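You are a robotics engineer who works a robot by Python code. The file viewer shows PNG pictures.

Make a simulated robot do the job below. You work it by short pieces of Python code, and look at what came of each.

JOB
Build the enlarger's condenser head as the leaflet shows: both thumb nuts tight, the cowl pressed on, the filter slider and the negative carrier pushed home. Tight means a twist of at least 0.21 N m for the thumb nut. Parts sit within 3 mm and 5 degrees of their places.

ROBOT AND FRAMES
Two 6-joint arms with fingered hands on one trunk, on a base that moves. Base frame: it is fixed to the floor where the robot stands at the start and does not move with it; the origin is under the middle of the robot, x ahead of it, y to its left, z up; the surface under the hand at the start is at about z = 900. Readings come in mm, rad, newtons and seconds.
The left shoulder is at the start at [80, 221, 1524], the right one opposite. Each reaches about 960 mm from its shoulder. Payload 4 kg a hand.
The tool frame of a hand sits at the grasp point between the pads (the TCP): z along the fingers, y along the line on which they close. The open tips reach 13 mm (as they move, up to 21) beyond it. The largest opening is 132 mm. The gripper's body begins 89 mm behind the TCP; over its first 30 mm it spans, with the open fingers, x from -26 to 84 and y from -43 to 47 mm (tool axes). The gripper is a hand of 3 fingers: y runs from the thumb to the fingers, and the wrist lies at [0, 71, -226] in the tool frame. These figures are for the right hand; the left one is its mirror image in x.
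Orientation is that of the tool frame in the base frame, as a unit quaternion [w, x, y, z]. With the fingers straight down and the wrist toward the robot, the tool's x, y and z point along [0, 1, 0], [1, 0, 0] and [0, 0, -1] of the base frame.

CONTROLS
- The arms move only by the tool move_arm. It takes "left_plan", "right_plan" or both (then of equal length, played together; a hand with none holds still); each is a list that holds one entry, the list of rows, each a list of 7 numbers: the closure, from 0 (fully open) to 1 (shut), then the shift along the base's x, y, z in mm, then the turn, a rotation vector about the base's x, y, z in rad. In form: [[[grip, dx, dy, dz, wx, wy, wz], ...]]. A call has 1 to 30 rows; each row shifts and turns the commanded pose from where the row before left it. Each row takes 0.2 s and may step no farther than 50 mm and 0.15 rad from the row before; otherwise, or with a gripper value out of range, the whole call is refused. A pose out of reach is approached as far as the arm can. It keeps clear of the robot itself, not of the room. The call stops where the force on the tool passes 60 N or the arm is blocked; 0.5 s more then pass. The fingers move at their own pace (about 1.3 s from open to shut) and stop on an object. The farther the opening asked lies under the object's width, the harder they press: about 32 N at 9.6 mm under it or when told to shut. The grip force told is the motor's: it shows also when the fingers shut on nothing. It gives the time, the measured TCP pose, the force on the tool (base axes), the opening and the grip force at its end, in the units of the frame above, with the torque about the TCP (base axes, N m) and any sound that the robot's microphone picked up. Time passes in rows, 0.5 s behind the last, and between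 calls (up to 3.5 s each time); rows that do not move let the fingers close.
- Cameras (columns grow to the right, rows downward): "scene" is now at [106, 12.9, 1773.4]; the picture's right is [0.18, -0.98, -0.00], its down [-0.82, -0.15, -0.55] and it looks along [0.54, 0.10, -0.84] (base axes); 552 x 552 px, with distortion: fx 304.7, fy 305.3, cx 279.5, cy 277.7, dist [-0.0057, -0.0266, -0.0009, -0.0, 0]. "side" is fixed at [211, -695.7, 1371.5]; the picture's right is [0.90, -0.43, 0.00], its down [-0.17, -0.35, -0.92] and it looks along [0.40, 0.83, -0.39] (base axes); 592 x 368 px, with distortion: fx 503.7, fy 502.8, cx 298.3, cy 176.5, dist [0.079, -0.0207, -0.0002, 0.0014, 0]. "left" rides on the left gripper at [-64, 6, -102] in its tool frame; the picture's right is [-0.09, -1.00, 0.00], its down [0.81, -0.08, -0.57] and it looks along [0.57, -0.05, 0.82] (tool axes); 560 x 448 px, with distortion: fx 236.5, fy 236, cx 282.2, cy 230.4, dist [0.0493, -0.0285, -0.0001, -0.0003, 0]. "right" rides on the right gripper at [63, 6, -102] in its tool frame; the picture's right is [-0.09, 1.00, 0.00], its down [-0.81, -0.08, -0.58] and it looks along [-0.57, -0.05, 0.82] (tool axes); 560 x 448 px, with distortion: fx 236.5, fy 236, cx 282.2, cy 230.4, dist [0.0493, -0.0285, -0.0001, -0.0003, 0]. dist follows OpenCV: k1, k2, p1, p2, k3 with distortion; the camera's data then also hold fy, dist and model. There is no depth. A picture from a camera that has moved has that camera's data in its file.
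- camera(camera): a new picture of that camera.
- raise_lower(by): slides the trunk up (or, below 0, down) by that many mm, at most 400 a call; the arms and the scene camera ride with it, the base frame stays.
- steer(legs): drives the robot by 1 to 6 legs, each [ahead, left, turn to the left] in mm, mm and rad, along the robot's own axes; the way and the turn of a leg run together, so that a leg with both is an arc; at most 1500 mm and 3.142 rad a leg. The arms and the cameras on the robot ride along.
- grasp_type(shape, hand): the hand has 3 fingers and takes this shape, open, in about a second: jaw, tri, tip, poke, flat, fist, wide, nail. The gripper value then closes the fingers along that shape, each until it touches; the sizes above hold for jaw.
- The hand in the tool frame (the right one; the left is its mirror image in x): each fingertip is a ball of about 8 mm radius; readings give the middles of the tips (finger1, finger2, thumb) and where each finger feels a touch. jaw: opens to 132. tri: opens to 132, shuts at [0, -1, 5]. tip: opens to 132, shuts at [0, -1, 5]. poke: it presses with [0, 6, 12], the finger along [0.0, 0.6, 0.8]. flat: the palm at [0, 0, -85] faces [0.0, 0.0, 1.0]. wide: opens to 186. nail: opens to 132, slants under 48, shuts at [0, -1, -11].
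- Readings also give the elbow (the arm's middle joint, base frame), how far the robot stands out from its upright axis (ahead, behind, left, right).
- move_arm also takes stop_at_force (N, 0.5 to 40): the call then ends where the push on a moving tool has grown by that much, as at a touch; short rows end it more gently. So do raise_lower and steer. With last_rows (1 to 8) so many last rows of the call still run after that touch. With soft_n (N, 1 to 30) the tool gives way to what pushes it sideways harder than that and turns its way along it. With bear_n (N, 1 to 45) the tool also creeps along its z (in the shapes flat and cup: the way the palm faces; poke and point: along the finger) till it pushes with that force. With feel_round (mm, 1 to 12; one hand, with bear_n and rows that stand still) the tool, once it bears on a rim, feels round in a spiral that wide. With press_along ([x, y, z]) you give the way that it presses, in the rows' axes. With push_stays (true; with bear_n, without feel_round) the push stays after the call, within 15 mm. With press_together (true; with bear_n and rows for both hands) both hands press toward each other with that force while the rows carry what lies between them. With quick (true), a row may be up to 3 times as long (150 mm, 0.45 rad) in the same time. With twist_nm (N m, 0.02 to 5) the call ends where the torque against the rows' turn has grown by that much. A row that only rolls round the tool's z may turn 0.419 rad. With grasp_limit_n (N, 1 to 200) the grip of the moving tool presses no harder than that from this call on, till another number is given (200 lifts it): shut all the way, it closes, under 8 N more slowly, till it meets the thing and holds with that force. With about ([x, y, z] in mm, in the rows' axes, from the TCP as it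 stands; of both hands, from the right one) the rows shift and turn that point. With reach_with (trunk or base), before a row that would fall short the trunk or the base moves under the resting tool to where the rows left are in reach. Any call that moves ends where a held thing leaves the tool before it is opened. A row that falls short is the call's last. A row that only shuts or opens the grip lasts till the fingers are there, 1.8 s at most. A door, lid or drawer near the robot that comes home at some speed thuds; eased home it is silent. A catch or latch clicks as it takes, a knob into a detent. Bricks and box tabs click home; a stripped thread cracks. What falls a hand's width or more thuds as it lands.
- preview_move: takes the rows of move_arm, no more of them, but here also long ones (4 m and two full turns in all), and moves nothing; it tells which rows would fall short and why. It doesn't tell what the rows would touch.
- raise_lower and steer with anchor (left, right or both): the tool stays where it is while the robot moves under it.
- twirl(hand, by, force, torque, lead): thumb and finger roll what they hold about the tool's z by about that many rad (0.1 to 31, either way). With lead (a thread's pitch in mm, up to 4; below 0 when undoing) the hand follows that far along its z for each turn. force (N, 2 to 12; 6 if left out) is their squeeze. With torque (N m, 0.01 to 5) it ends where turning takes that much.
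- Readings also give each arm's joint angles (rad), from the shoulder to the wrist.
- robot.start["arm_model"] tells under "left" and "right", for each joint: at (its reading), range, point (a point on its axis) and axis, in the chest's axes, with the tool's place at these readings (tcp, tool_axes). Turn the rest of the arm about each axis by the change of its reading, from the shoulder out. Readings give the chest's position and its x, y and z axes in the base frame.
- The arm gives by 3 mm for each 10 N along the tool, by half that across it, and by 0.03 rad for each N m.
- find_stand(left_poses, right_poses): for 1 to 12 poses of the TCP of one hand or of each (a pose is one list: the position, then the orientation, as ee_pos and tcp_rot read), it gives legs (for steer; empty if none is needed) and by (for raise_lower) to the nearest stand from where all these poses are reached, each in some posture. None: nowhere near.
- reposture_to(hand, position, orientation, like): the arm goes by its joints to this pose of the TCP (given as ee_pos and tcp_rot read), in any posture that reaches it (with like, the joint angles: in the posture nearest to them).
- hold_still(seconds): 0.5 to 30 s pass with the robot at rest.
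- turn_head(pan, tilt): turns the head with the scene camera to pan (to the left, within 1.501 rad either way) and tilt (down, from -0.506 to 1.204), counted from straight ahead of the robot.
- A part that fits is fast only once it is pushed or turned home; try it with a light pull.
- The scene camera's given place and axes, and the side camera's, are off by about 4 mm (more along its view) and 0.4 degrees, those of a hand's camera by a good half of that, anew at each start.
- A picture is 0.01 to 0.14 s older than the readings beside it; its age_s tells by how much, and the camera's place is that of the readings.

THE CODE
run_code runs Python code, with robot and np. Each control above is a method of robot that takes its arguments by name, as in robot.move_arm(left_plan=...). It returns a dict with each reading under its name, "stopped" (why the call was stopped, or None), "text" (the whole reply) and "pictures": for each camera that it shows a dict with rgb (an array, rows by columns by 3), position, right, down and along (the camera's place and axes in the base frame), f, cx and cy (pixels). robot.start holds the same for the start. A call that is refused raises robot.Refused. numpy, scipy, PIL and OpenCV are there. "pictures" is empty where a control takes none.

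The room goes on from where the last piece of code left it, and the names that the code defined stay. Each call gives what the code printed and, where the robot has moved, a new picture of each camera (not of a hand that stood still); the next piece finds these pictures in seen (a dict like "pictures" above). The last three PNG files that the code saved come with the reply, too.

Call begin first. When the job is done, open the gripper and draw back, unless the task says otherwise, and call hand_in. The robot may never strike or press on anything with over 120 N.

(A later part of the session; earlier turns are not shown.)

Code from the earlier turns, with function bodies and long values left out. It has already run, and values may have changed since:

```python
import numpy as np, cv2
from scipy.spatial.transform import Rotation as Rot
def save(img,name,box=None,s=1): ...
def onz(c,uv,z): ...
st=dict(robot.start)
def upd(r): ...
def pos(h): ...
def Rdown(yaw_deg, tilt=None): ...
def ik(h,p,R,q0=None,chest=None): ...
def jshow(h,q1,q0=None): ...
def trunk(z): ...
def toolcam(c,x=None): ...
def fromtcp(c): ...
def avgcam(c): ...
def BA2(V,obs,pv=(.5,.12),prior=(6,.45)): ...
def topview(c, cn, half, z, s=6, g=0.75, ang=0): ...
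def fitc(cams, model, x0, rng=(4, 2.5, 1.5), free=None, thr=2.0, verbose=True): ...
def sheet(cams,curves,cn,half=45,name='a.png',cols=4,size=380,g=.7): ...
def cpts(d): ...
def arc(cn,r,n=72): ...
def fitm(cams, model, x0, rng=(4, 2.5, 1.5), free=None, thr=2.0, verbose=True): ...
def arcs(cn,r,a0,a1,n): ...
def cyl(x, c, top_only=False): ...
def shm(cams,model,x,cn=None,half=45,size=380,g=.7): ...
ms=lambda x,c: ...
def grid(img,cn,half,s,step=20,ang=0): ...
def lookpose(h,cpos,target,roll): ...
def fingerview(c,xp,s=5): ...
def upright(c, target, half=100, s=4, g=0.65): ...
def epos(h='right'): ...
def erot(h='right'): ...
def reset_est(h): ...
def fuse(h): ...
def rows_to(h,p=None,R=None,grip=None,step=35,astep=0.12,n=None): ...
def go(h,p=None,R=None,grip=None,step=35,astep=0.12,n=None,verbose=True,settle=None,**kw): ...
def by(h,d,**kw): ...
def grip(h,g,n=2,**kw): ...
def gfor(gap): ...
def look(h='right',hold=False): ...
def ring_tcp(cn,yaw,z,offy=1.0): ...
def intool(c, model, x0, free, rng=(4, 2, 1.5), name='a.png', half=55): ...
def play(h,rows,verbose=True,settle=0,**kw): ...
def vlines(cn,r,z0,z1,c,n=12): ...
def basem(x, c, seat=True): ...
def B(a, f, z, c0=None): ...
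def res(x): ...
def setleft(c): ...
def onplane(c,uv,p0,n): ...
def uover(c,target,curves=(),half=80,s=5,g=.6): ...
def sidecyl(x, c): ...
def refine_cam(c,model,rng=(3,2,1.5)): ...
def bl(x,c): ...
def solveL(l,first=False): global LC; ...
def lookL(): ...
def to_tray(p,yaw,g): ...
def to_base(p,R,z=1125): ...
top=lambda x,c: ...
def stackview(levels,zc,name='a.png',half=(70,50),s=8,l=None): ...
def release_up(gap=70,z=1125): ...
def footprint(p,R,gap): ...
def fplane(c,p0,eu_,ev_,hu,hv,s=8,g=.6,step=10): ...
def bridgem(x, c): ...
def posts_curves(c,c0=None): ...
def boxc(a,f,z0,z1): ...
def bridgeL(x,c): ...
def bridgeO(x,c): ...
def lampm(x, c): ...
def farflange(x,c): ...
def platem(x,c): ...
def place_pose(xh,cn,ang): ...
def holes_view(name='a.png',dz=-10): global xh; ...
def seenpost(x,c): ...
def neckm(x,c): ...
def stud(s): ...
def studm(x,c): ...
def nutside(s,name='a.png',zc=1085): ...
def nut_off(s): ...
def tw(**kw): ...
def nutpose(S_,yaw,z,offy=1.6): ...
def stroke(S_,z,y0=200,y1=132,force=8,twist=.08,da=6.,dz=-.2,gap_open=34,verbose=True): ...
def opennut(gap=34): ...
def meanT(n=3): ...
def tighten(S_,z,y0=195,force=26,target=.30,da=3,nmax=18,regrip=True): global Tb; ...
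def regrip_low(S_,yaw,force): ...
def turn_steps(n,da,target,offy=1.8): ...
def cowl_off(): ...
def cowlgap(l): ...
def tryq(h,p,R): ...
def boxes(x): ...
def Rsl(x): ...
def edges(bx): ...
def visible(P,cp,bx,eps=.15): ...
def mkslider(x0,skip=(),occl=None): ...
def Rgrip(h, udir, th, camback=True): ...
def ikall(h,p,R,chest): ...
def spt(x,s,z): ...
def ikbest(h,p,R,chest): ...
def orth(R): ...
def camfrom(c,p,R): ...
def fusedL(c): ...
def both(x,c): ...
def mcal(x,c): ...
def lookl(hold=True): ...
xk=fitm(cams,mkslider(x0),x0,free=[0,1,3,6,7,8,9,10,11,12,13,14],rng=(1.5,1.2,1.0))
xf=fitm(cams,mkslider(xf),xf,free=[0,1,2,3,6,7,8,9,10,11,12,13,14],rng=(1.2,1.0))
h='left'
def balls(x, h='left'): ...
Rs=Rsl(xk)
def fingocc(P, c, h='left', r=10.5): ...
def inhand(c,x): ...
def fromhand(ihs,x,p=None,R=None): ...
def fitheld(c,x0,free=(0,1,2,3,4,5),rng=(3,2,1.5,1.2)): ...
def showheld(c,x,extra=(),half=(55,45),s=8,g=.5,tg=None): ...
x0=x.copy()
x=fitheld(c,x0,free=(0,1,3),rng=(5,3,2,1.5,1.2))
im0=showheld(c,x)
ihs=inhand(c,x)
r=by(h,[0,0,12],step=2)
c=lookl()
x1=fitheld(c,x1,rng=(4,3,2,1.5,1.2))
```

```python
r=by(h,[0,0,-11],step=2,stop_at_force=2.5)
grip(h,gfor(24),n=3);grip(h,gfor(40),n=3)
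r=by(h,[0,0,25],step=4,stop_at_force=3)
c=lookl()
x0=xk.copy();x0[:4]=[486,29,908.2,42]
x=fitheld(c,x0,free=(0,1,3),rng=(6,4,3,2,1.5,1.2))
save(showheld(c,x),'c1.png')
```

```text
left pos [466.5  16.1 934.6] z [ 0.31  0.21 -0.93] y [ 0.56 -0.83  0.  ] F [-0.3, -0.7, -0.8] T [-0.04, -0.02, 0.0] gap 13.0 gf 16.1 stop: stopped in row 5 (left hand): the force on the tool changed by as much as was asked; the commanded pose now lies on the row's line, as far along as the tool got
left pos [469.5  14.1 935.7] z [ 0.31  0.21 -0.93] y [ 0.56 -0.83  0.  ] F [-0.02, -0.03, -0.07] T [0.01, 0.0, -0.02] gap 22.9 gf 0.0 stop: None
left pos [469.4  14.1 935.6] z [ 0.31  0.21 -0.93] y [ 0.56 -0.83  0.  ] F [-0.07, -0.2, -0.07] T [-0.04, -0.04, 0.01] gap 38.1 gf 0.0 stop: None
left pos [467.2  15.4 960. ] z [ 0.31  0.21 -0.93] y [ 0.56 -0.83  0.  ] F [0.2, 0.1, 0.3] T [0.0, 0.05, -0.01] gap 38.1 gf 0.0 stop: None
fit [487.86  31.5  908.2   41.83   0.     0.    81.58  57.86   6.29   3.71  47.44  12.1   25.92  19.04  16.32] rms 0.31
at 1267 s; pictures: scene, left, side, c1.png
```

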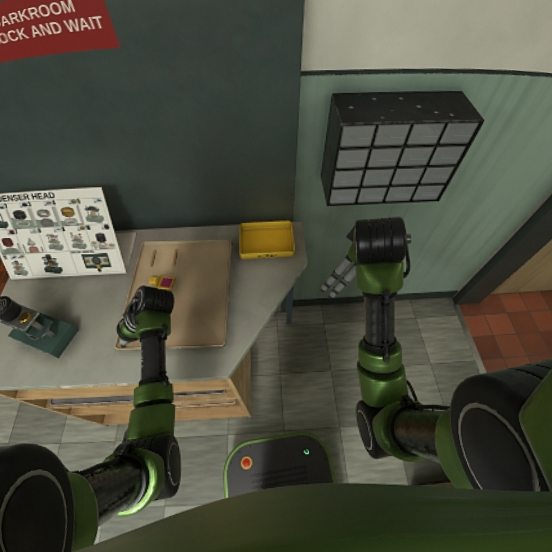

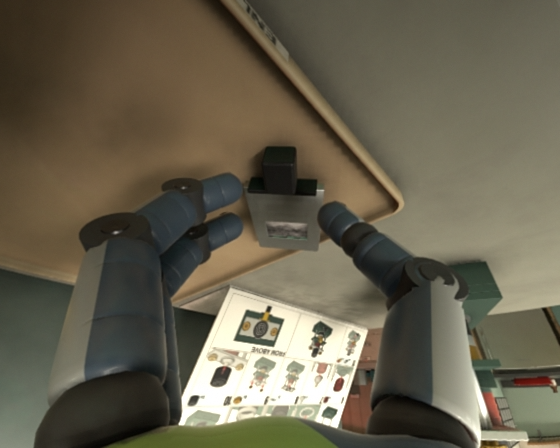

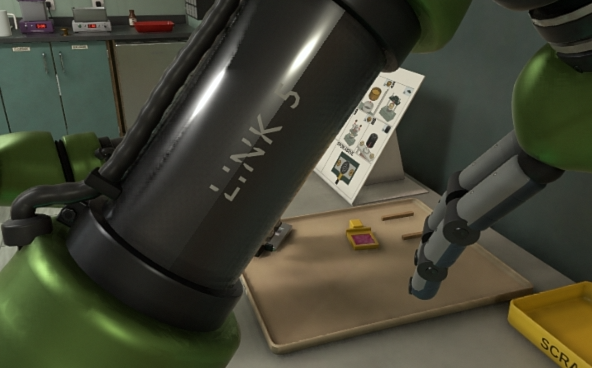

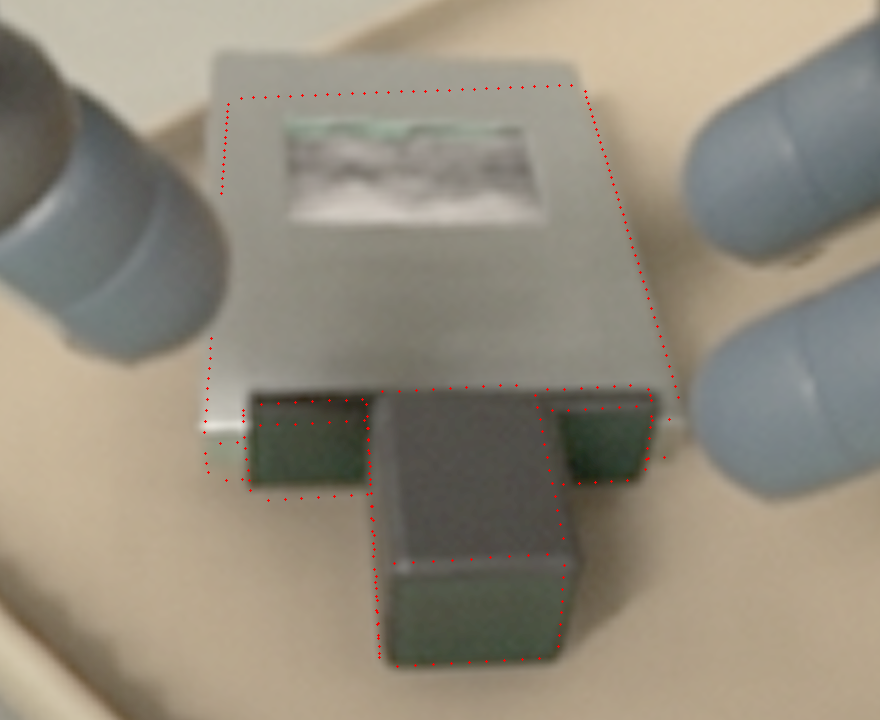

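```python
c1=c;c1['tips']=st['left_fingertips']
go(h,[485,35,1000],Rgrip(h,30,8),grip=0,step=15);grip(h,0,n=4,verbose=False)
c2=lookl();c2['tips']=st['left_fingertips']
go(h,[500,70,990],Rgrip(h,-15,15),step=15)
c3=lookl();c3['tips']=st['left_fingertips']
x0=x.copy();x0[4]=-3;x0[5]=4;x0[2]=909.5
x=x0
for k in range(2): x=fitm([c1,c2,c3],mkslider(x,occl=fingocc),x,free=[0,1,2,3,4,5],rng=(4,3,2,1.5,1.2))
save(np.hstack([showheld(c,x,half=(60,60),s=5,tg=spt(x,-35,5)) for c in(c1,c2,c3)]),'c1.png')
```

```text
left pos [484.1  36.2 999.6] z [ 0.12  0.07 -0.99] y [ 0.51 -0.86 -0.  ] F [0.21, -0.14, 0.22] T [-0.01, -0.01, 0.01] gap 131.6 gf 0.1 stop: None
left pos [500.5  68.4 990.9] z [ 0.25 -0.07 -0.97] y [-0.26 -0.97  0.  ] F [0.64, 0.03, -0.03] T [0.0, -0.03, -0.01] gap 132.1 gf 0.1 stop: None
fit [486.84  31.23 910.36  43.23  -3.69   5.21  81.58  57.86   6.29   3.71  47.44  12.1   25.92  19.04  16.32] rms 0.31
fit [486.83  31.21 910.38  43.22  -3.68   5.23  81.58  57.86   6.29   3.71  47.44  12.1   25.92  19.04  16.32] rms 0.31
at 1272 s; pictures: scene, left, side, c1.png
```

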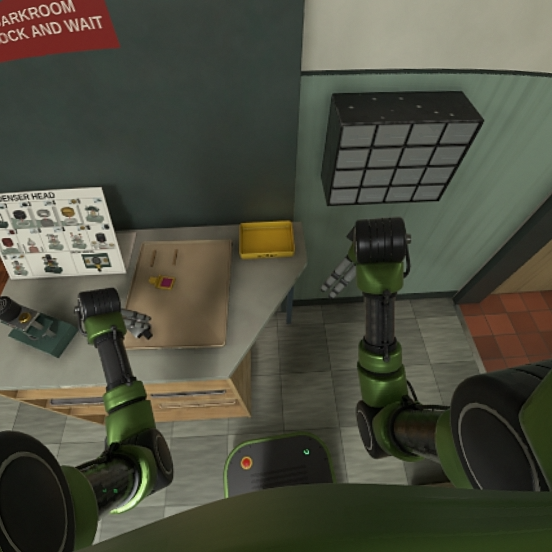

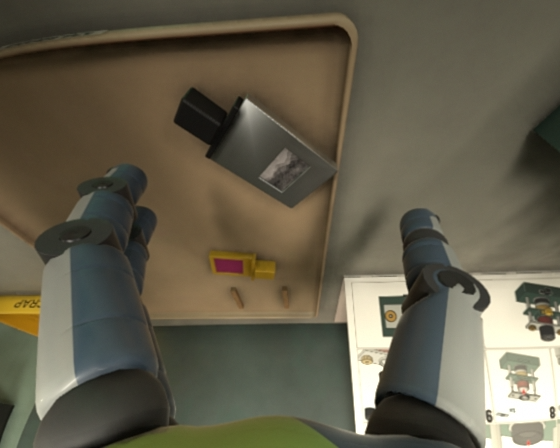

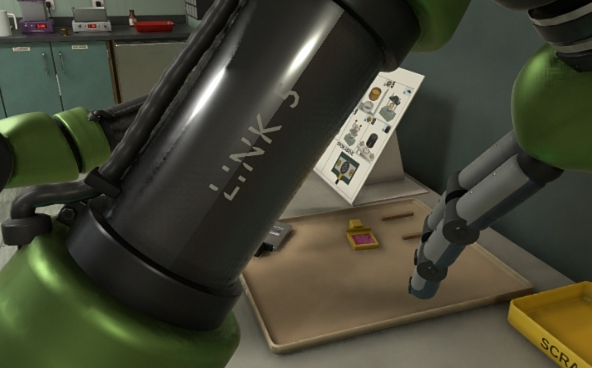

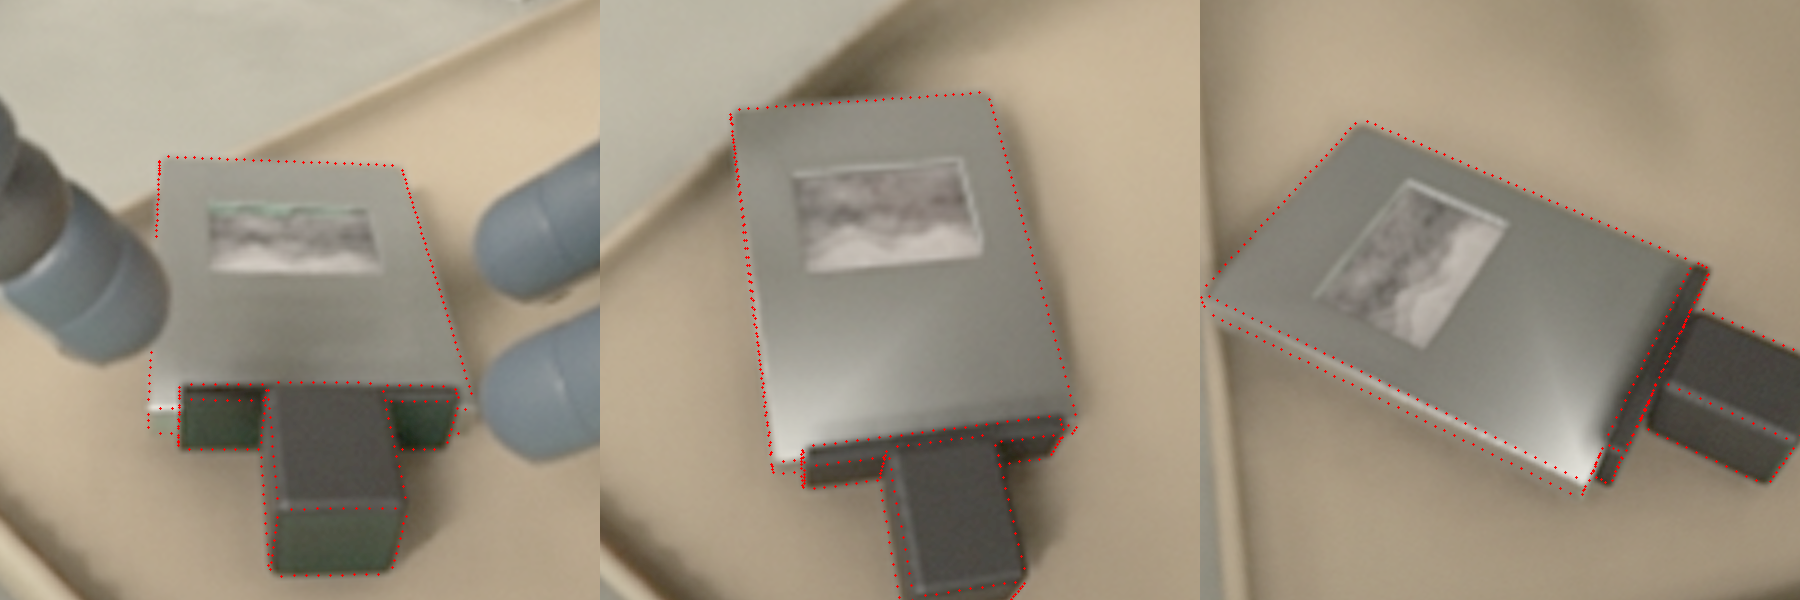

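```python
xk2=x.copy()
def sl(x,u,v,z): return np.array(x[:3])+Rsl(x)@np.array([u,v,z])
for u in(13,25,37,49): print(u,[np.round(sl(xk2,u,v,z)[2]-908.2,1) for v in(-29,29) for z in(0,6.3)])
p=sl(xk2,27,0,10);R=Rgrip('left',43.2,3.7)
for cx,cy,cz in((-40,-338,1558),(-40,-338,1587),(-40,-420,1558),(-60,-420,1587),(-60,-480,1558),(-100,-400,1558),(-140,-340,1558)):
    o=[]
    for dz in(0,60):
        b=ikbest('left',p+[0,0,dz],R,np.array([cx,cy,cz]));o.append('-' if b is None else '%s %.2f'%(np.round(b[0][[3,5,6]],2),b[1]))
    print(cx,cy,cz,o)
for cy in(60,130,216):
  for cz in(1500,1560):
    o=[]
    for f,z in((140,944),(72,944),(100,1022),(55,1022)):
        b=ikbest('left',B(0,f,z),Rgrip('left',332.6,0),np.array([-10,cy,cz]));o.append('-' if b is None else '%.2f'%b[1])
    print(cy,cz,o)
```

```text
13 [np.float64(0.4), np.float64(6.6), np.float64(5.6), np.float64(11.9)]
25 [np.float64(1.1), np.float64(7.4), np.float64(6.4), np.float64(12.7)]
37 [np.float64(1.9), np.float64(8.2), np.float64(7.2), np.float64(13.4)]
49 [np.float64(2.7), np.float64(8.9), np.float64(8.0), np.float64(14.2)]
-40 -338 1558 ['[ 1.01 -1.76 -1.01] 0.25', '[ 1.23 -1.91 -1.13] 0.09']
-40 -338 1587 ['[ 0.86 -1.67 -0.94] 0.34', '[ 1.13 -1.84 -1.07] 0.16']
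-40 -420 1558 ['[ 0.87 -1.63 -1.1 ] 0.38', '[ 1.12 -1.79 -1.22] 0.21']
-60 -420 1587 ['[ 0.47 -1.46 -0.95] 0.43', '[ 0.89 -1.69 -1.13] 0.32']
-60 -480 1558 ['[ 0.45 -1.43 -1.04] 0.41', '[ 0.86 -1.66 -1.23] 0.35']
-100 -400 1558 ['-', '[ 0.78 -1.73 -1.09] 0.28']
-140 -340 1558 ['-', '[ 0.5  -1.68 -0.92] 0.33']
60 1500 ['0.57', '0.59', '0.41', '0.39']
60 1560 ['0.74', '0.73', '0.56', '0.53']
130 1500 ['0.53', '0.48', '0.31', '0.29']
130 1560 ['0.67', '0.62', '0.45', '0.43']
216 1500 ['0.37', '0.35', '0.18', '0.18']
216 1560 ['0.50', '0.48', '0.31', '0.31']
at 1272 s; pictures: none, as the robot has not moved
```

```python
Rg=Rgrip(h,43.2,2.0);pg=sl(xk2,28,0,3);pg[2]=921.5
q,e,m=ik(h,pg+[0,0,45],Rg);print(q,e,m)
go(h,pg+[0,0,45],Rgrip(h,20,6),grip=gfor(70),step=15,verbose=False,settle=0)
go(h,pg+[0,0,40],Rg,step=15);grip(h,gfor(70),n=3)
go(h,pg+[0,0,12],Rg,step=5)
c=lookl()
x=fitheld(c,xk2,free=(0,1,3),rng=(3,2,1.5,1.2))
def balls(x,h='left'):
    T=np.array(st[h+'_fingertips'])@erot(h).T+epos(h)
    return (T-np.array(x[:3]))@Rsl(x)
print(balls(x))
save(showheld(c,x,half=(65,55),s=7,tg=spt(x,-30,5)),'c1.png')
```

```text
[ 0.19  0.41  0.    1.16 -0.63 -1.89 -1.11] 6.409786991928572e-10 0.11888710096103461
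left pos [507.6  48.6 961.5] z [ 0.02  0.02 -1.  ] y [ 0.68 -0.73  0.  ] F [0.23, -0.24, -0.23] T [0.02, 0.03, -0.01] gap 70.5 gf 0.0 stop: None
left pos [507.5  48.7 961.2] z [ 0.02  0.02 -1.  ] y [ 0.68 -0.73  0.  ] F [0.2, 0.2, -0.36] T [0.04, -0.01, -0.03] gap 70.5 gf 0.1 stop: None
left pos [507.6  49.3 934.1] z [ 0.02  0.02 -1.  ] y [ 0.68 -0.73  0.  ] F [-0.08, -0.02, -0.24] T [0.02, 0.02, -0.01] gap 70.5 gf 0.1 stop: None
fit [486.8   31.21 910.38  43.54  -3.68   5.23  81.58  57.86   6.29   3.71  47.44  12.1   25.92  19.04  16.32] rms 0.37
[[ 17.12 -41.49  21.09]
 [ 40.51 -42.31  20.46]
 [ 29.43  45.18  13.34]]
at 1278 s; pictures: scene, left, side, c1.png
```

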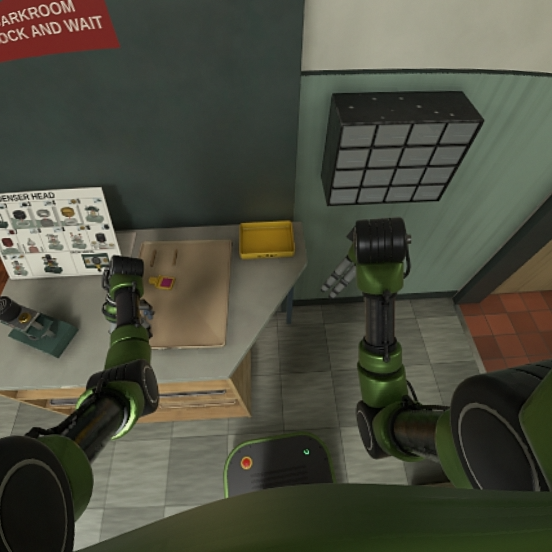

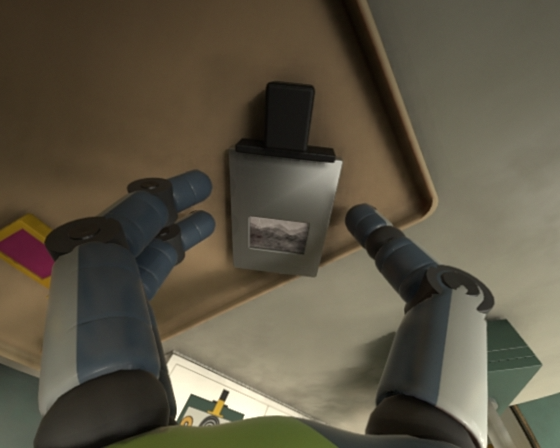

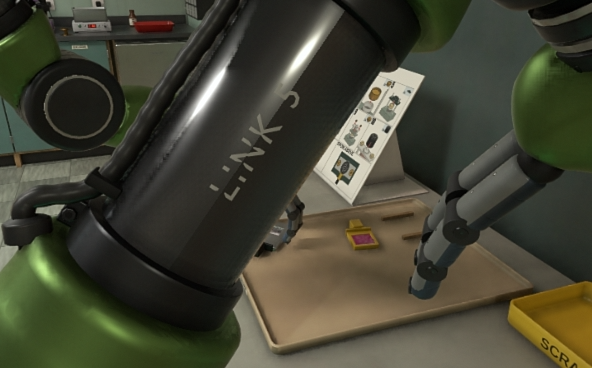

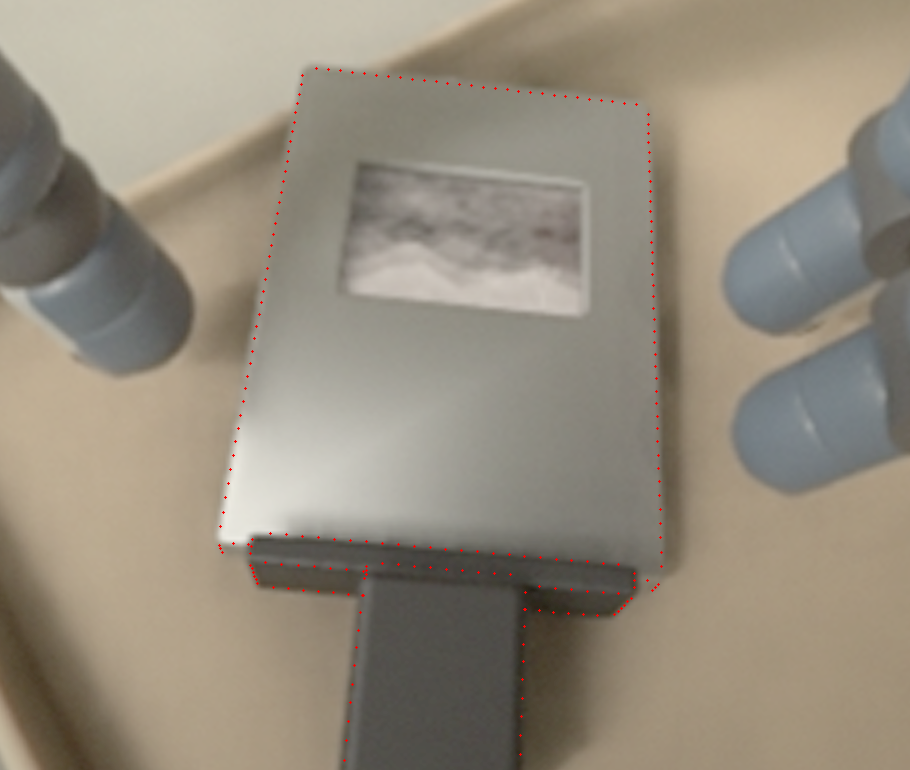

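```python
r=by(h,[0,0,-14],step=1.5,stop_at_force=1.8)
print(st['left_fingertips'],r.get('left_touch'),balls(x))
grip(h,gfor(62),n=3)
r=grip(h,1.0,n=6,grasp_limit_n=10)
print(st['left_fingertips'],r.get('left_touch'))
c=lookl()
x=fitheld(c,x,free=(0,1,3,4,5),rng=(3,2,1.5,1.2))
print(balls(x))
save(showheld(c,x,half=(65,55),s=7,tg=spt(x,-30,5)),'c1.png')
```

```text
left pos [506.7  50.3 919.9] z [ 0.02  0.02 -1.  ] y [ 0.68 -0.73  0.  ] F [0.6, 0.0, 0.0] T [-0.02, -0.02, 0.0] gap 70.5 gf 0.1 stop: stopped in row 10 (left hand): the force on the tool changed by as much as was asked; the commanded pose now lies on the row's line, as far along as the tool got
[[-11.6, 42.7, 4.6], [11.8, 43.3, 4.6], [0.1, -44.4, 4.0]] [[-15.9, 43.6, 13.9], None, None] [[ 15.95 -41.95   7.46]
 [ 39.33 -42.86   6.73]
 [ 28.53  44.67  -0.41]]
left pos [506.4  49.8 920. ] z [ 0.02  0.02 -1.  ] y [ 0.68 -0.73  0.  ] F [0.16, -0.2, 0.33] T [0.0, 0.01, 0.0] gap 62.9 gf 0.0 stop: None
left pos [506.6  50.4 921.3] z [ 0.02  0.02 -1.  ] y [ 0.68 -0.73  0.  ] F [0.21, -0.25, 0.37] T [-0.05, -0.01, 0.0] gap 53.5 gf 10.1 stop: None
[[-12.4, 35.1, 4.6], [12.3, 34.8, 5.0], [-0.1, -34.8, 3.6]] [[-12.5, 30.7, 6.6], [11.5, 29.1, 6.0], [-0.8, -28.9, 4.0]]
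fit [486.72  31.18 910.38  43.78  -3.32   5.11  81.58  57.86   6.29   3.71  47.44  12.1   25.92  19.04  16.32] rms 0.31
[[ 14.98 -34.43   7.35]
 [ 39.66 -34.58   6.27]
 [ 28.3   35.06   1.66]]
at 1285 s; pictures: scene, left, side, c1.png
```

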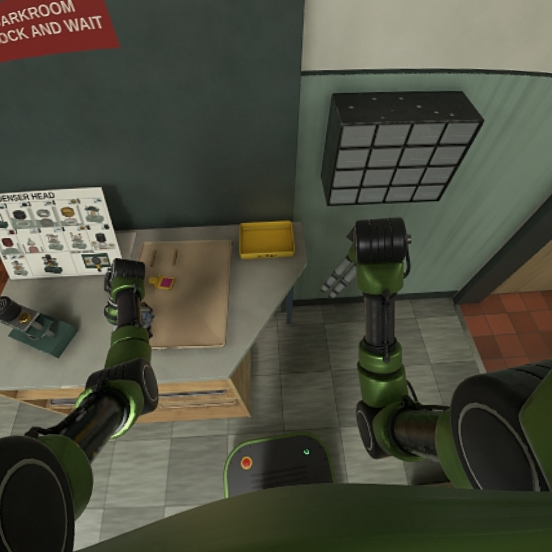

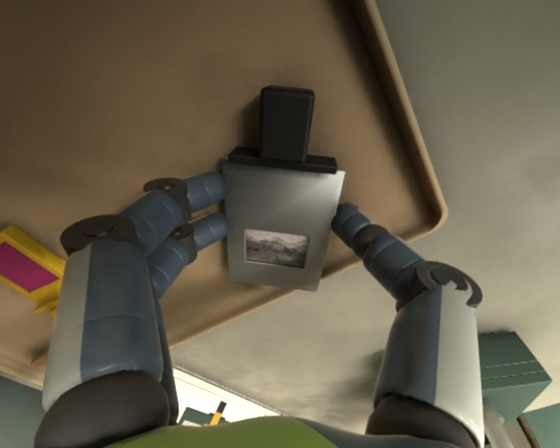

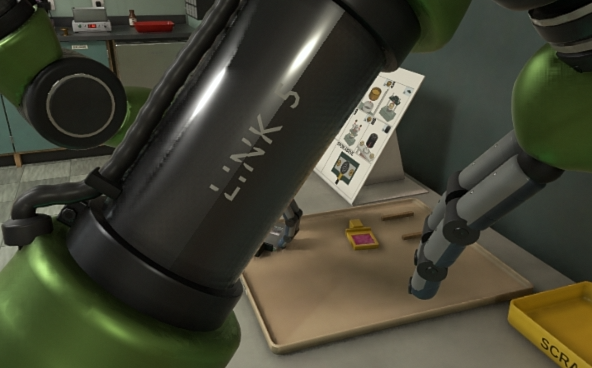

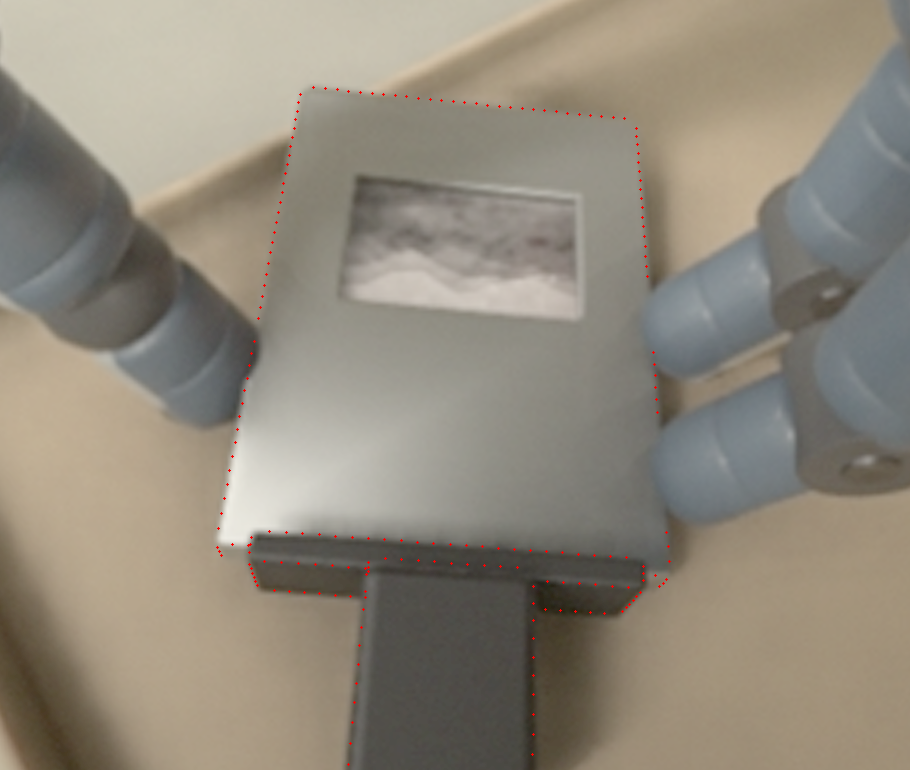

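```python
ihs=inhand(c,x)
def ihrep(ihs): 
    F=np.array([[1,0,0],[0,-1,0],[0,0,-1.]])  # left hand, camera behind: u=+x, v=-y, up=-z
    print('in hand',F@ihs[0],Rot.from_matrix(F@ihs[1]).as_euler('ZYX',degrees=True))
ihrep(ihs)
r=by(h,[0,0,15],step=2)
ims=[]
for k in range(3):
    c=lookl();x=fitheld(c,fromhand(ihs,x),rng=(3,2,1.5,1.2));ihs=inhand(c,x);ihrep(ihs)
    print(st['left_finger_gap'],st['left_touch'],st['left_ft_force'])
    ims.append(showheld(c,x,half=(60,55),s=5,tg=spt(x,-30,5)))
    if k<2: upd(robot.hold_still(seconds=3))
save(np.hstack(ims),'c1.png')
```

```text
in hand [-27.75  -0.36  -9.21] [ 0.81 -1.58  5.2 ]
left pos [507.2  51.1 935. ] z [ 0.02  0.02 -1.  ] y [ 0.68 -0.73  0.  ] F [0.25, -0.04, -0.73] T [-0.03, 0.02, 0.01] gap 53.6 gf 10.1 stop: None
fit [486.95  31.64 924.95  43.74  -4.52   5.29  81.58  57.86   6.29   3.71  47.44  12.1   25.92  19.04  16.32] rms 0.26
in hand [-27.61  -0.25  -9.51] [ 0.77 -2.76  5.39]
53.6 [[-11.2, 29.9, 6.7], [10.4, 29.1, 5.9], [-0.6, -29.2, 4.5]] [0.5, 0.3, -0.6]
fit [486.97  31.6  924.98  43.75  -4.5    5.3   81.58  57.86   6.29   3.71  47.44  12.1   25.92  19.04  16.32] rms 0.26
in hand [-27.62  -0.29  -9.48] [ 0.78 -2.74  5.4 ]
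53.6 [[-11.1, 30.3, 7.8], [10.5, 29.2, 6.4], [0.4, -28.5, 3.6]] [0.3, 0.7, -0.7]
fit [486.98  31.62 924.94  43.75  -4.53   5.36  81.58  57.86   6.29   3.71  47.44  12.1   25.92  19.04  16.32] rms 0.27
in hand [-27.6   -0.28  -9.52] [ 0.78 -2.77  5.47]
53.6 [[-11.3, 29.5, 7.1], [11.3, 29.1, 5.8], [-0.7, -28.5, 3.2]] [0.9, 0.3, -0.7]
at 1295 s; pictures: scene, left, side, c1.png
```

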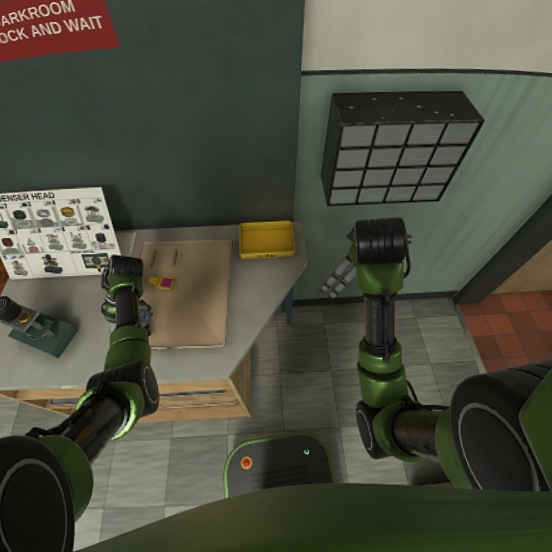

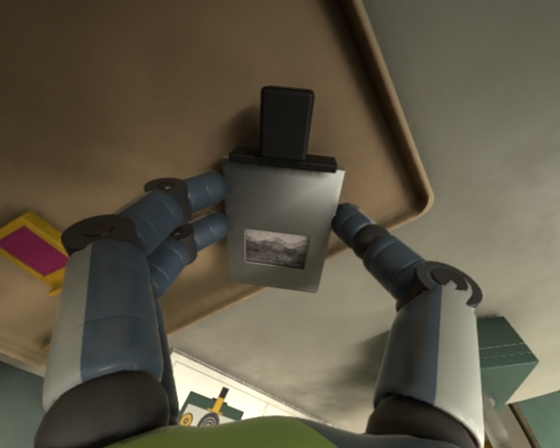

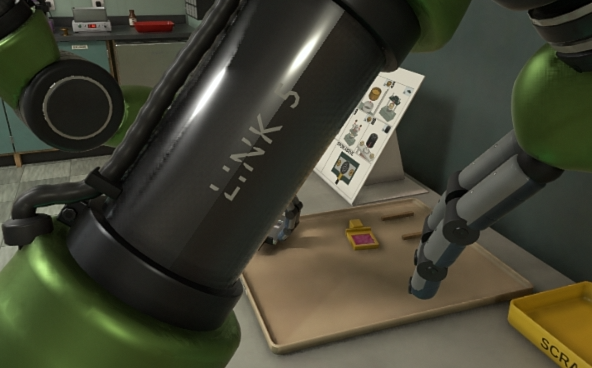

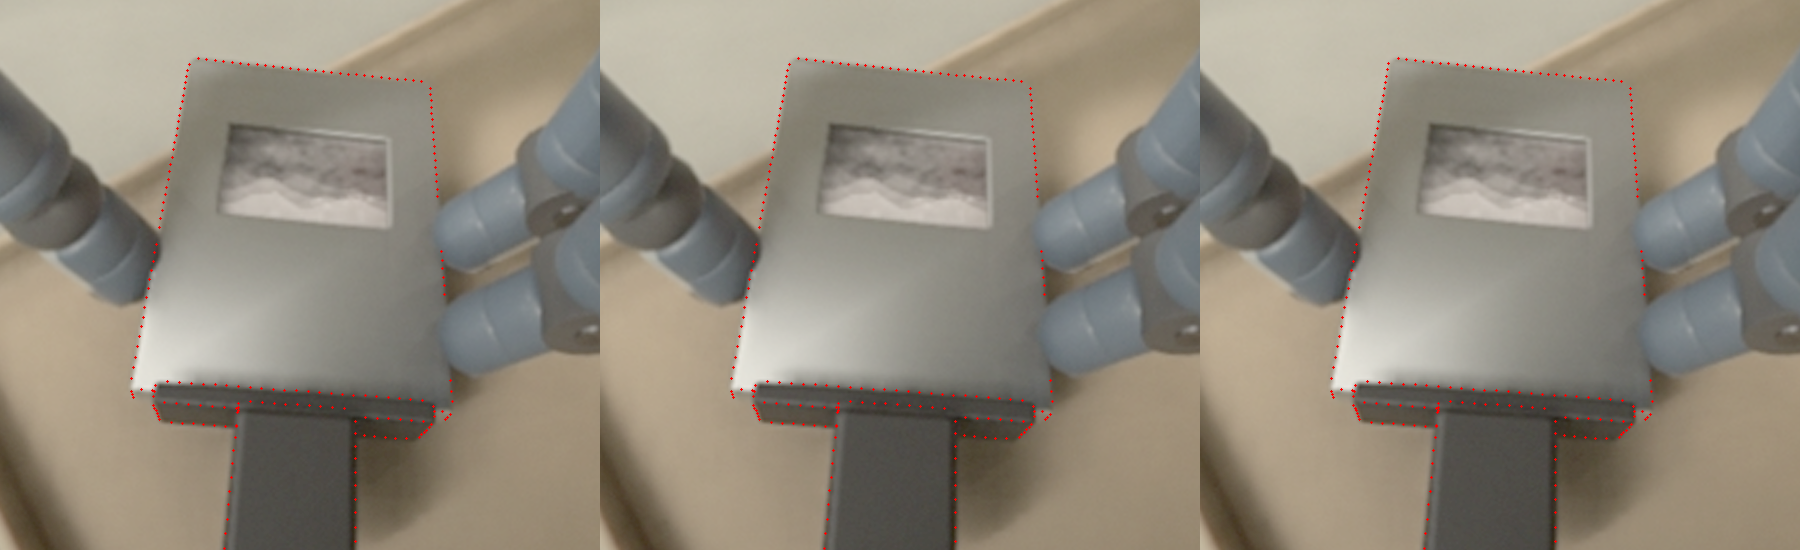

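```python
plans=[([500,30,965],Rgrip(h,30,4)),([480,-40,1040],Rgrip(h,-10,8)),([460,-100,1175],Rgrip(h,-27,14))]
q=np.array(st['left_joint angles'])
for p,R in plans:
    q,e,m=ik(h,np.array(p,float),R,q);print(q,round(e,4),round(m,2))
    assert e<1e-3 and m>.05
for p,R in plans: go(h,p,R,step=14,astep=.06)
c=lookl();x=fitheld(c,fromhand(ihs,x),rng=(3,2,1.5,1.2));ihs=inhand(c,x);ihrep(ihs)
print(st['stands out'])
```

```text
[ 0.14  0.31  0.    1.31 -0.69 -1.79 -1.27] 0.0 0.22
[ 0.01  0.08  0.    1.83 -0.66 -1.6  -1.84] 0.0 0.41
[-0.09  0.08  0.    2.24 -0.56 -1.77 -2.15] 0.0 0.24
left pos [499.2  29.5 964.7] z [ 0.06  0.04 -1.  ] y [ 0.5  -0.86 -0.  ] F [-0.12, -0.09, -0.17] T [0.0, -0.03, -0.01] gap 53.6 gf 10.1 stop: None
left pos [ 480.1  -39.4 1040.9] z [ 0.14 -0.02 -0.99] y [-0.17 -0.99 -0.  ] F [-0.44, -0.43, -0.67] T [-0.02, 0.0, 0.03] gap 53.6 gf 10.1 stop: None
  ! heard: thud
left pos [ 465.1  -89.1 1149.4] z [ 0.2  -0.09 -0.97] y [-0.4  -0.92  0.  ] F [0.6, 0.5, 0.2] T [-0.04, 0.02, 0.0] gap 29.4 gf 0.1 stop: stopped in row 11 (left hand): the held thing left the tool; the commanded pose is now the measured one
fit [ 430.17  -74.76 1137.55  -23.48  -15.31  -13.87   81.58   57.86    6.29    3.71   47.44   12.1    25.92   19.04   16.32] rms 0.11
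in hand [-39.44  -0.9   -3.1 ] [  0.21  -2.37 -13.71]
[549.0, 290.0, 300.0, 310.0]
at 1302 s; pictures: scene, left, side
```

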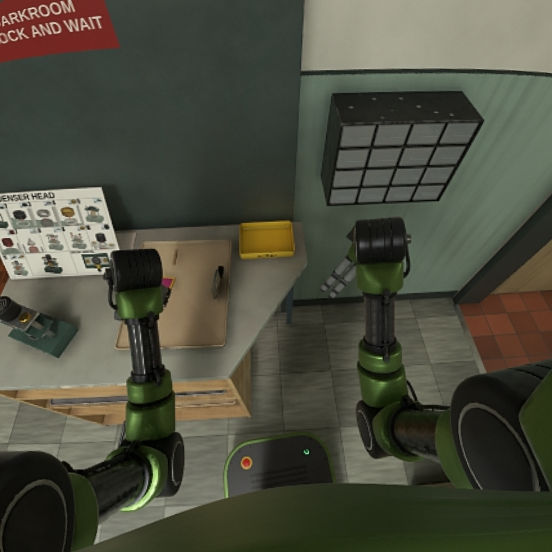

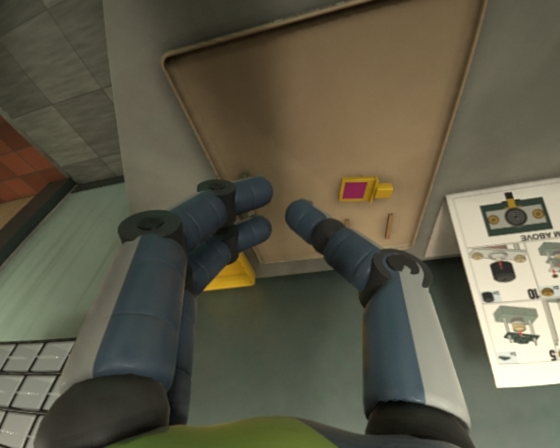

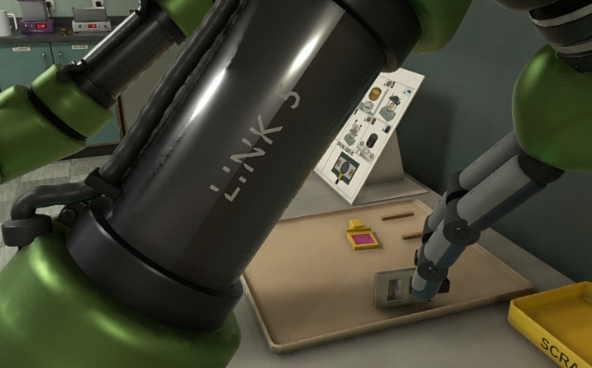

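```python
s=seen['scene'];sd=seen['side']
print(onz(s,(218,290),915),onz(s,(220,268),935),onz(sd,(378,306),908),onz(sd,(410,302),908))
go(h,[530,-150,1090],Rgrip(h,-15,8),grip=0,step=20);grip(h,0,n=3,verbose=False)
c1=lookl();c1['tips']=st['left_fingertips']
save(np.hstack([uover(c1,[620,-205,930],[],half=(110,90),s=4,g=.55),uover(sd,[620,-205,930],[],half=(110,90),s=4,g=.7)]),'c1.png')
```

```text
[ 605.5  -208.37  915.  ] [ 680.87 -220.87  935.  ] [ 582.58 -192.96  908.  ] [ 630.89 -205.02  908.  ]
left pos [ 529.  -150.9 1090.1] z [ 0.13 -0.04 -0.99] y [-0.26 -0.97 -0.  ] F [0.46, -0.16, -0.01] T [-0.01, 0.05, 0.01] gap 132.0 gf 0.1 stop: None
at 1306 s; pictures: scene, left, side, c1.png
```

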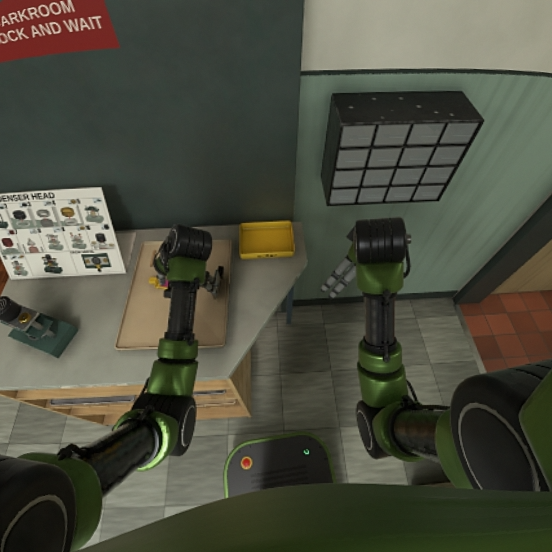

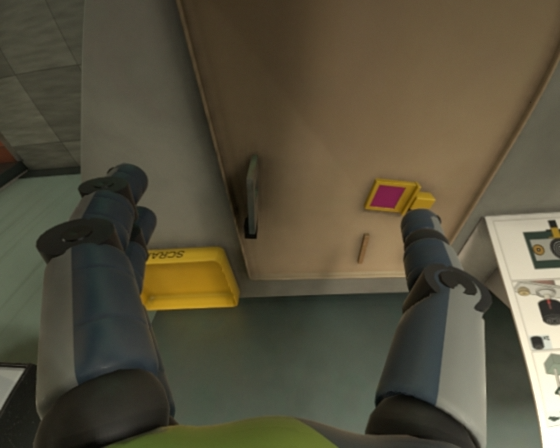

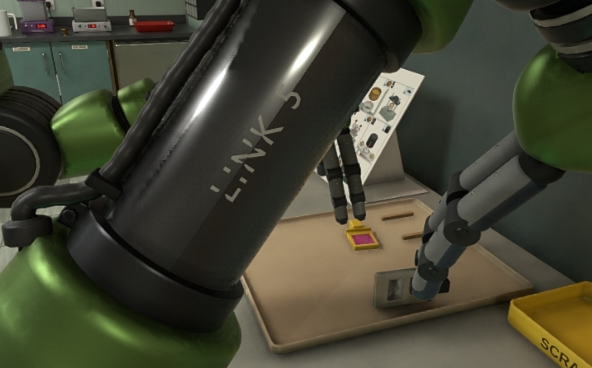

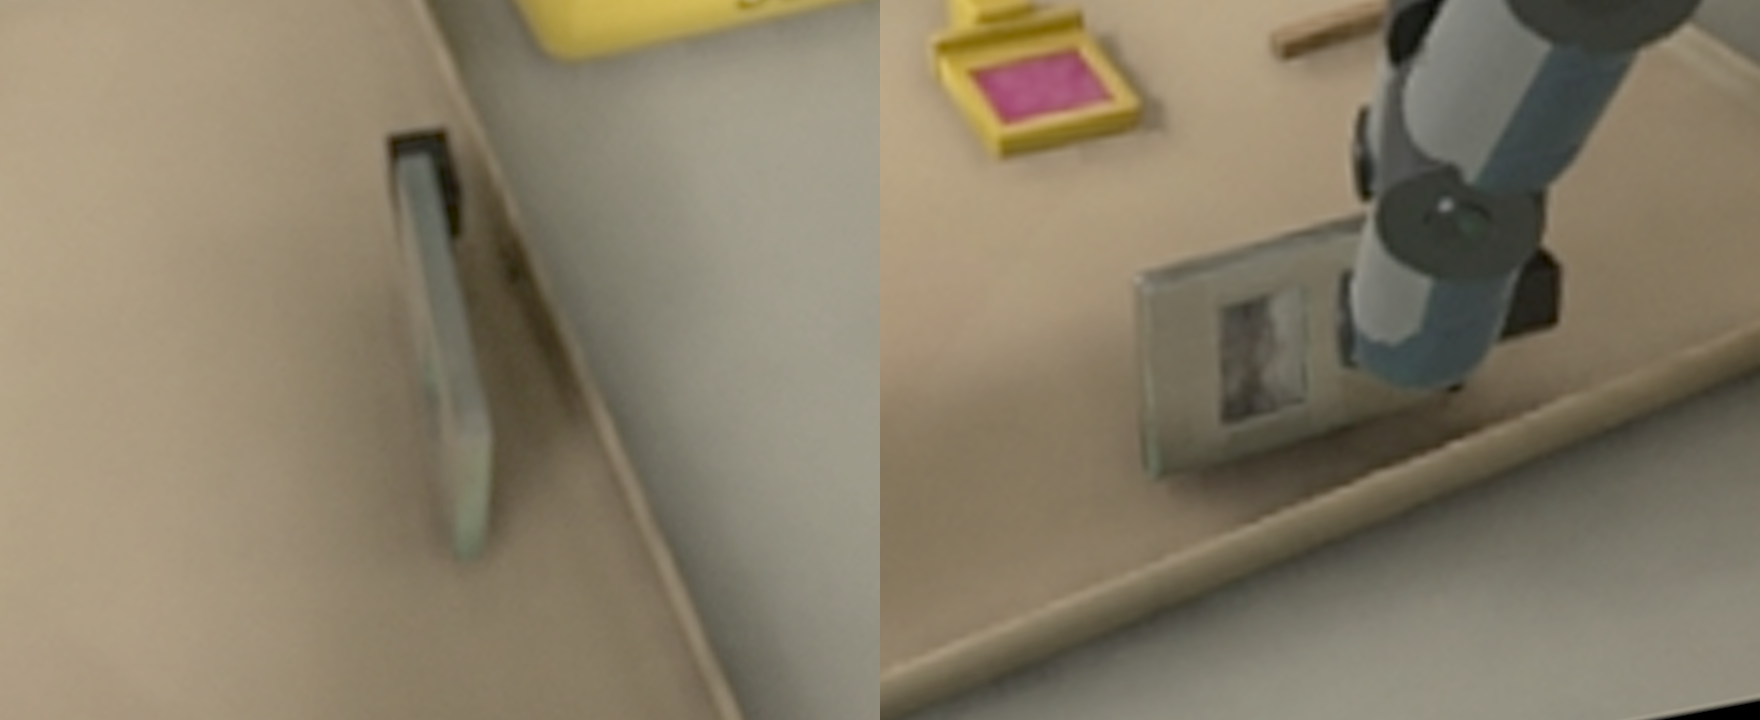

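```python
def scan(h,d,z,cz,yaws,th=0):
    o=[]
    ch=np.array([0,0,cz]);sy=221 if h=='left' else -221
    for yaw in yaws:
        b=ikbest(h,np.array([75+d,sy,z]),Rdown(yaw),ch);o.append('    -' if b is None else '%5.2f'%b[1])
    return ' '.join(o)
yaws=[-170,-150,-120,-90,-60,-30,0]
print(' '*14,' '.join('%5d'%y for y in yaws))
for cz in(1480,1530,1585):
    for z in(935,1030):
        for d in(300,400,470,540,620):
            print(cz,z,d,'\t',scan('left',d,z,cz,yaws))
```

```text
-170  -150  -120   -90   -60   -30     0
1480 935 300 	  0.11  0.39  0.42  0.08     -     -     -
1480 935 400 	  0.08  0.49  0.45  0.13     -     -     -
1480 935 470 	  0.08  0.49  0.49  0.18     -     -     -
1480 935 540 	  0.08  0.50  0.56  0.27  0.02     -     -
1480 935 620 	  0.10  0.54  0.70  0.46     -     -     -
1480 1030 300 	  0.06  0.17  0.18     -     -     -     -
1480 1030 400 	  0.04  0.38  0.22     -     -     -     -
1480 1030 470 	  0.04  0.38  0.28     -     -     -     -
1480 1030 540 	  0.04  0.40  0.35  0.08     -     -     -
1480 1030 620 	  0.06  0.43  0.48  0.23  0.02  0.02     -
1530 935 300 	  0.14  0.53  0.54  0.19     -     -     -
1530 935 400 	  0.11  0.56  0.56  0.24     -     -     -
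1530 935 470 	  0.10  0.55  0.60  0.29  0.03     -     -
1530 935 540 	  0.11  0.56  0.68  0.39  0.17  0.06  0.05
1530 935 620 	  0.13  0.62  0.69     -     -     -     -
1530 1030 300 	  0.09  0.28  0.31     -     -     -     -
1530 1030 400 	  0.06  0.44  0.34  0.03     -     -     -
1530 1030 470 	  0.06  0.43  0.39  0.09     -     -     -
1530 1030 540 	  0.06  0.45  0.46  0.18     -     -     -
1530 1030 620 	  0.08  0.49  0.59  0.34  0.19     -     -
1585 935 300 	  0.18  0.70  0.66  0.31  0.03     -     -
1585 935 400 	  0.14  0.64  0.69  0.36  0.09     -     -
1585 935 470 	  0.14  0.63  0.73  0.43  0.18  0.03     -
1585 935 540 	  0.15  0.65  0.82  0.55  0.27     -     -
1585 935 620 	  0.19  0.60     -     -     -     -     -
1585 1030 300 	  0.12  0.42  0.44  0.10     -     -     -
1585 1030 400 	  0.09  0.51  0.47  0.15     -     -     -
1585 1030 470 	  0.08  0.50  0.51  0.21     -     -     -
1585 1030 540 	  0.09  0.51  0.58  0.30  0.05     -     -
1585 1030 620 	  0.10  0.56  0.72  0.50     -     -     -
at 1306 s; pictures: none, as the robot has not moved
```

```python
def Rh(u,psi=20,th=0):
    # left hand handle grip: upright, turned psi, leaned back th about the slider's lateral axis
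    v=np.array([-np.sin(np.radians(u)),np.cos(np.radians(u)),0])
    return Rot.from_rotvec(-v*np.radians(th)).as_matrix()@Rdown(u-90-psi)
print(Rh(0,0,24),Rgrip('left',0,24))
pF=sl(xf,-4.5-15.9,2,13.3);RF=Rh(xf[3],20,2)
for cx,cy in((-38,-338),(-38,-280),(-20,-230)):
  for cz in(1400,1440,1480,1520):
    o=[]
    for dz in(0,60,120):
        b=ikbest('left',pF+[0,0,dz],RF,np.array([cx,cy,cz]));o.append('-' if b is None else '%s %.2f'%(np.round(b[0][[3,5,6]],2),b[1]))
    print(cx,cy,cz,o)
print(st['left_joint angles'])
```

```text
[[ 0.91  0.    0.41]
 [ 0.   -1.    0.  ]
 [ 0.41  0.   -0.91]] [[ 0.91  0.    0.41]
 [ 0.   -1.    0.  ]
 [ 0.41  0.   -0.91]]
-38 -338 1400 ['[ 0.99 -1.3   2.18] 0.71', '[ 1.13 -1.43  2.27] 0.58', '[ 1.22 -1.55  2.34] 0.46']
-38 -338 1440 ['[ 0.86 -1.2   2.11] 0.81', '[ 1.05 -1.35  2.21] 0.66', '[ 1.17 -1.47  2.29] 0.53']
-38 -338 1480 ['[ 0.68 -1.08  2.01] 0.65', '[ 0.93 -1.25  2.14] 0.76', '[ 1.09 -1.39  2.24] 0.62']
-38 -338 1520 ['[ 0.23 -0.86  1.78] 0.19', '[ 0.78 -1.14  2.06] 0.75', '[ 0.99 -1.3   2.18] 0.71']
-38 -280 1400 ['[ 1.09 -1.28  2.28] 0.72', '[ 1.21 -1.42  2.36] 0.59', '[ 1.3  -1.54  2.43] 0.47']
-38 -280 1440 ['[ 0.97 -1.19  2.22] 0.79', '[ 1.13 -1.33  2.31] 0.68', '[ 1.25 -1.46  2.39] 0.55']
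-38 -280 1480 ['[ 0.82 -1.08  2.13] 0.78', '[ 1.03 -1.24  2.25] 0.75', '[ 1.18 -1.37  2.34] 0.63']
-38 -280 1520 ['[ 0.58 -0.94  2.01] 0.55', '[ 0.9  -1.13  2.18] 0.82', '[ 1.09 -1.28  2.28] 0.72']
-20 -230 1400 ['[ 1.23 -1.3   2.38] 0.62', '[ 1.35 -1.43  2.46] 0.54', '[ 1.43 -1.56  2.52] 0.45']
-20 -230 1440 ['[ 1.13 -1.2   2.32] 0.68', '[ 1.28 -1.34  2.41] 0.59', '[ 1.38 -1.48  2.48] 0.52']
-20 -230 1480 ['[ 1.   -1.1   2.26] 0.75', '[ 1.18 -1.25  2.35] 0.65', '[ 1.32 -1.39  2.43] 0.57']
-20 -230 1520 ['[ 0.83 -0.98  2.17] 0.80', '[ 1.07 -1.15  2.29] 0.71', '[ 1.23 -1.3   2.38] 0.62']
[-0.232, 0.244, 0.0, 1.765, -0.709, -1.773, -1.794]
at 1306 s; pictures: none, as the robot has not moved
```

```python
go(h,[500,-60,1170],Rgrip(h,-15,14),grip=gfor(40),step=25)
trunk(1480);reset_est('left');reset_est('right')
q1,e,m=ik(h,np.array([600,0,1070.]),RF,[.2,.3,0,1.5,.7,-1.4,2.3]);print(q1,e,m,pos('left'),pos('right'))
jshow(h,q1)
```

```text
left pos [ 500.1  -59.8 1170.8] z [ 0.24 -0.06 -0.97] y [-0.25 -0.97  0.  ] F [-0.27, 0.15, 0.15] T [-0.01, 0.0, -0.01] gap 38.8 gf 0.0 stop: None
[ 0.29  0.5   0.    1.54  0.57 -1.59  2.36] 2.2911577814939357e-14 0.4176629715361748 [ 501.4  -59.4 1092.5] [ 442.2 -551.5 1131. ]
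[ 497.27  -59.08 1094.68] z [ 0.24 -0.06 -0.97] min [ 388.99 -144.13 1077.21] max [ 521.92   21.27 1195.31]
[ 564.75  -74.25 1106.56] z [ 0.55 -0.2  -0.81] min [ 426.16 -159.52 1072.44] max [ 594.05    3.58 1165.03]
[ 620.29  -64.26 1128.92] z [ 0.79 -0.16 -0.59] min [ 477.27 -139.2  1069.7 ] max [ 666.81   -5.45 1181.92]
[ 656.46  -31.67 1146.07] z [ 0.9   0.03 -0.43] min [ 535.24 -120.72 1068.32] max [ 704.33   -6.39 1216.63]
[ 669.85   10.84 1145.98] z [ 0.87  0.29 -0.4 ] min [ 590.72 -103.77 1064.13] max [ 716.59   51.07 1217.39]
[ 662.25   45.01 1126.24] z [ 0.7   0.48 -0.53] min [ 634.26  -64.26 1056.53] max [ 694.9   116.54 1226.01]
[ 640.58   54.8  1095.95] z [ 0.44  0.49 -0.75] min [ 610.79  -11.92 1049.2 ] max [ 678.59  133.11 1231.16]
[ 615.29   34.03 1072.26] z [ 0.17  0.27 -0.95] min [ 554.31  -30.26 1048.8 ] max [ 679.17  114.26 1215.14]
[ 600.   -0. 1070.] z [-0.01 -0.03 -1.  ] min [ 521.86  -49.96 1055.38] max [ 667.71   82.6  1192.17]
40
at 1309 s; pictures: scene, right, left, side
```

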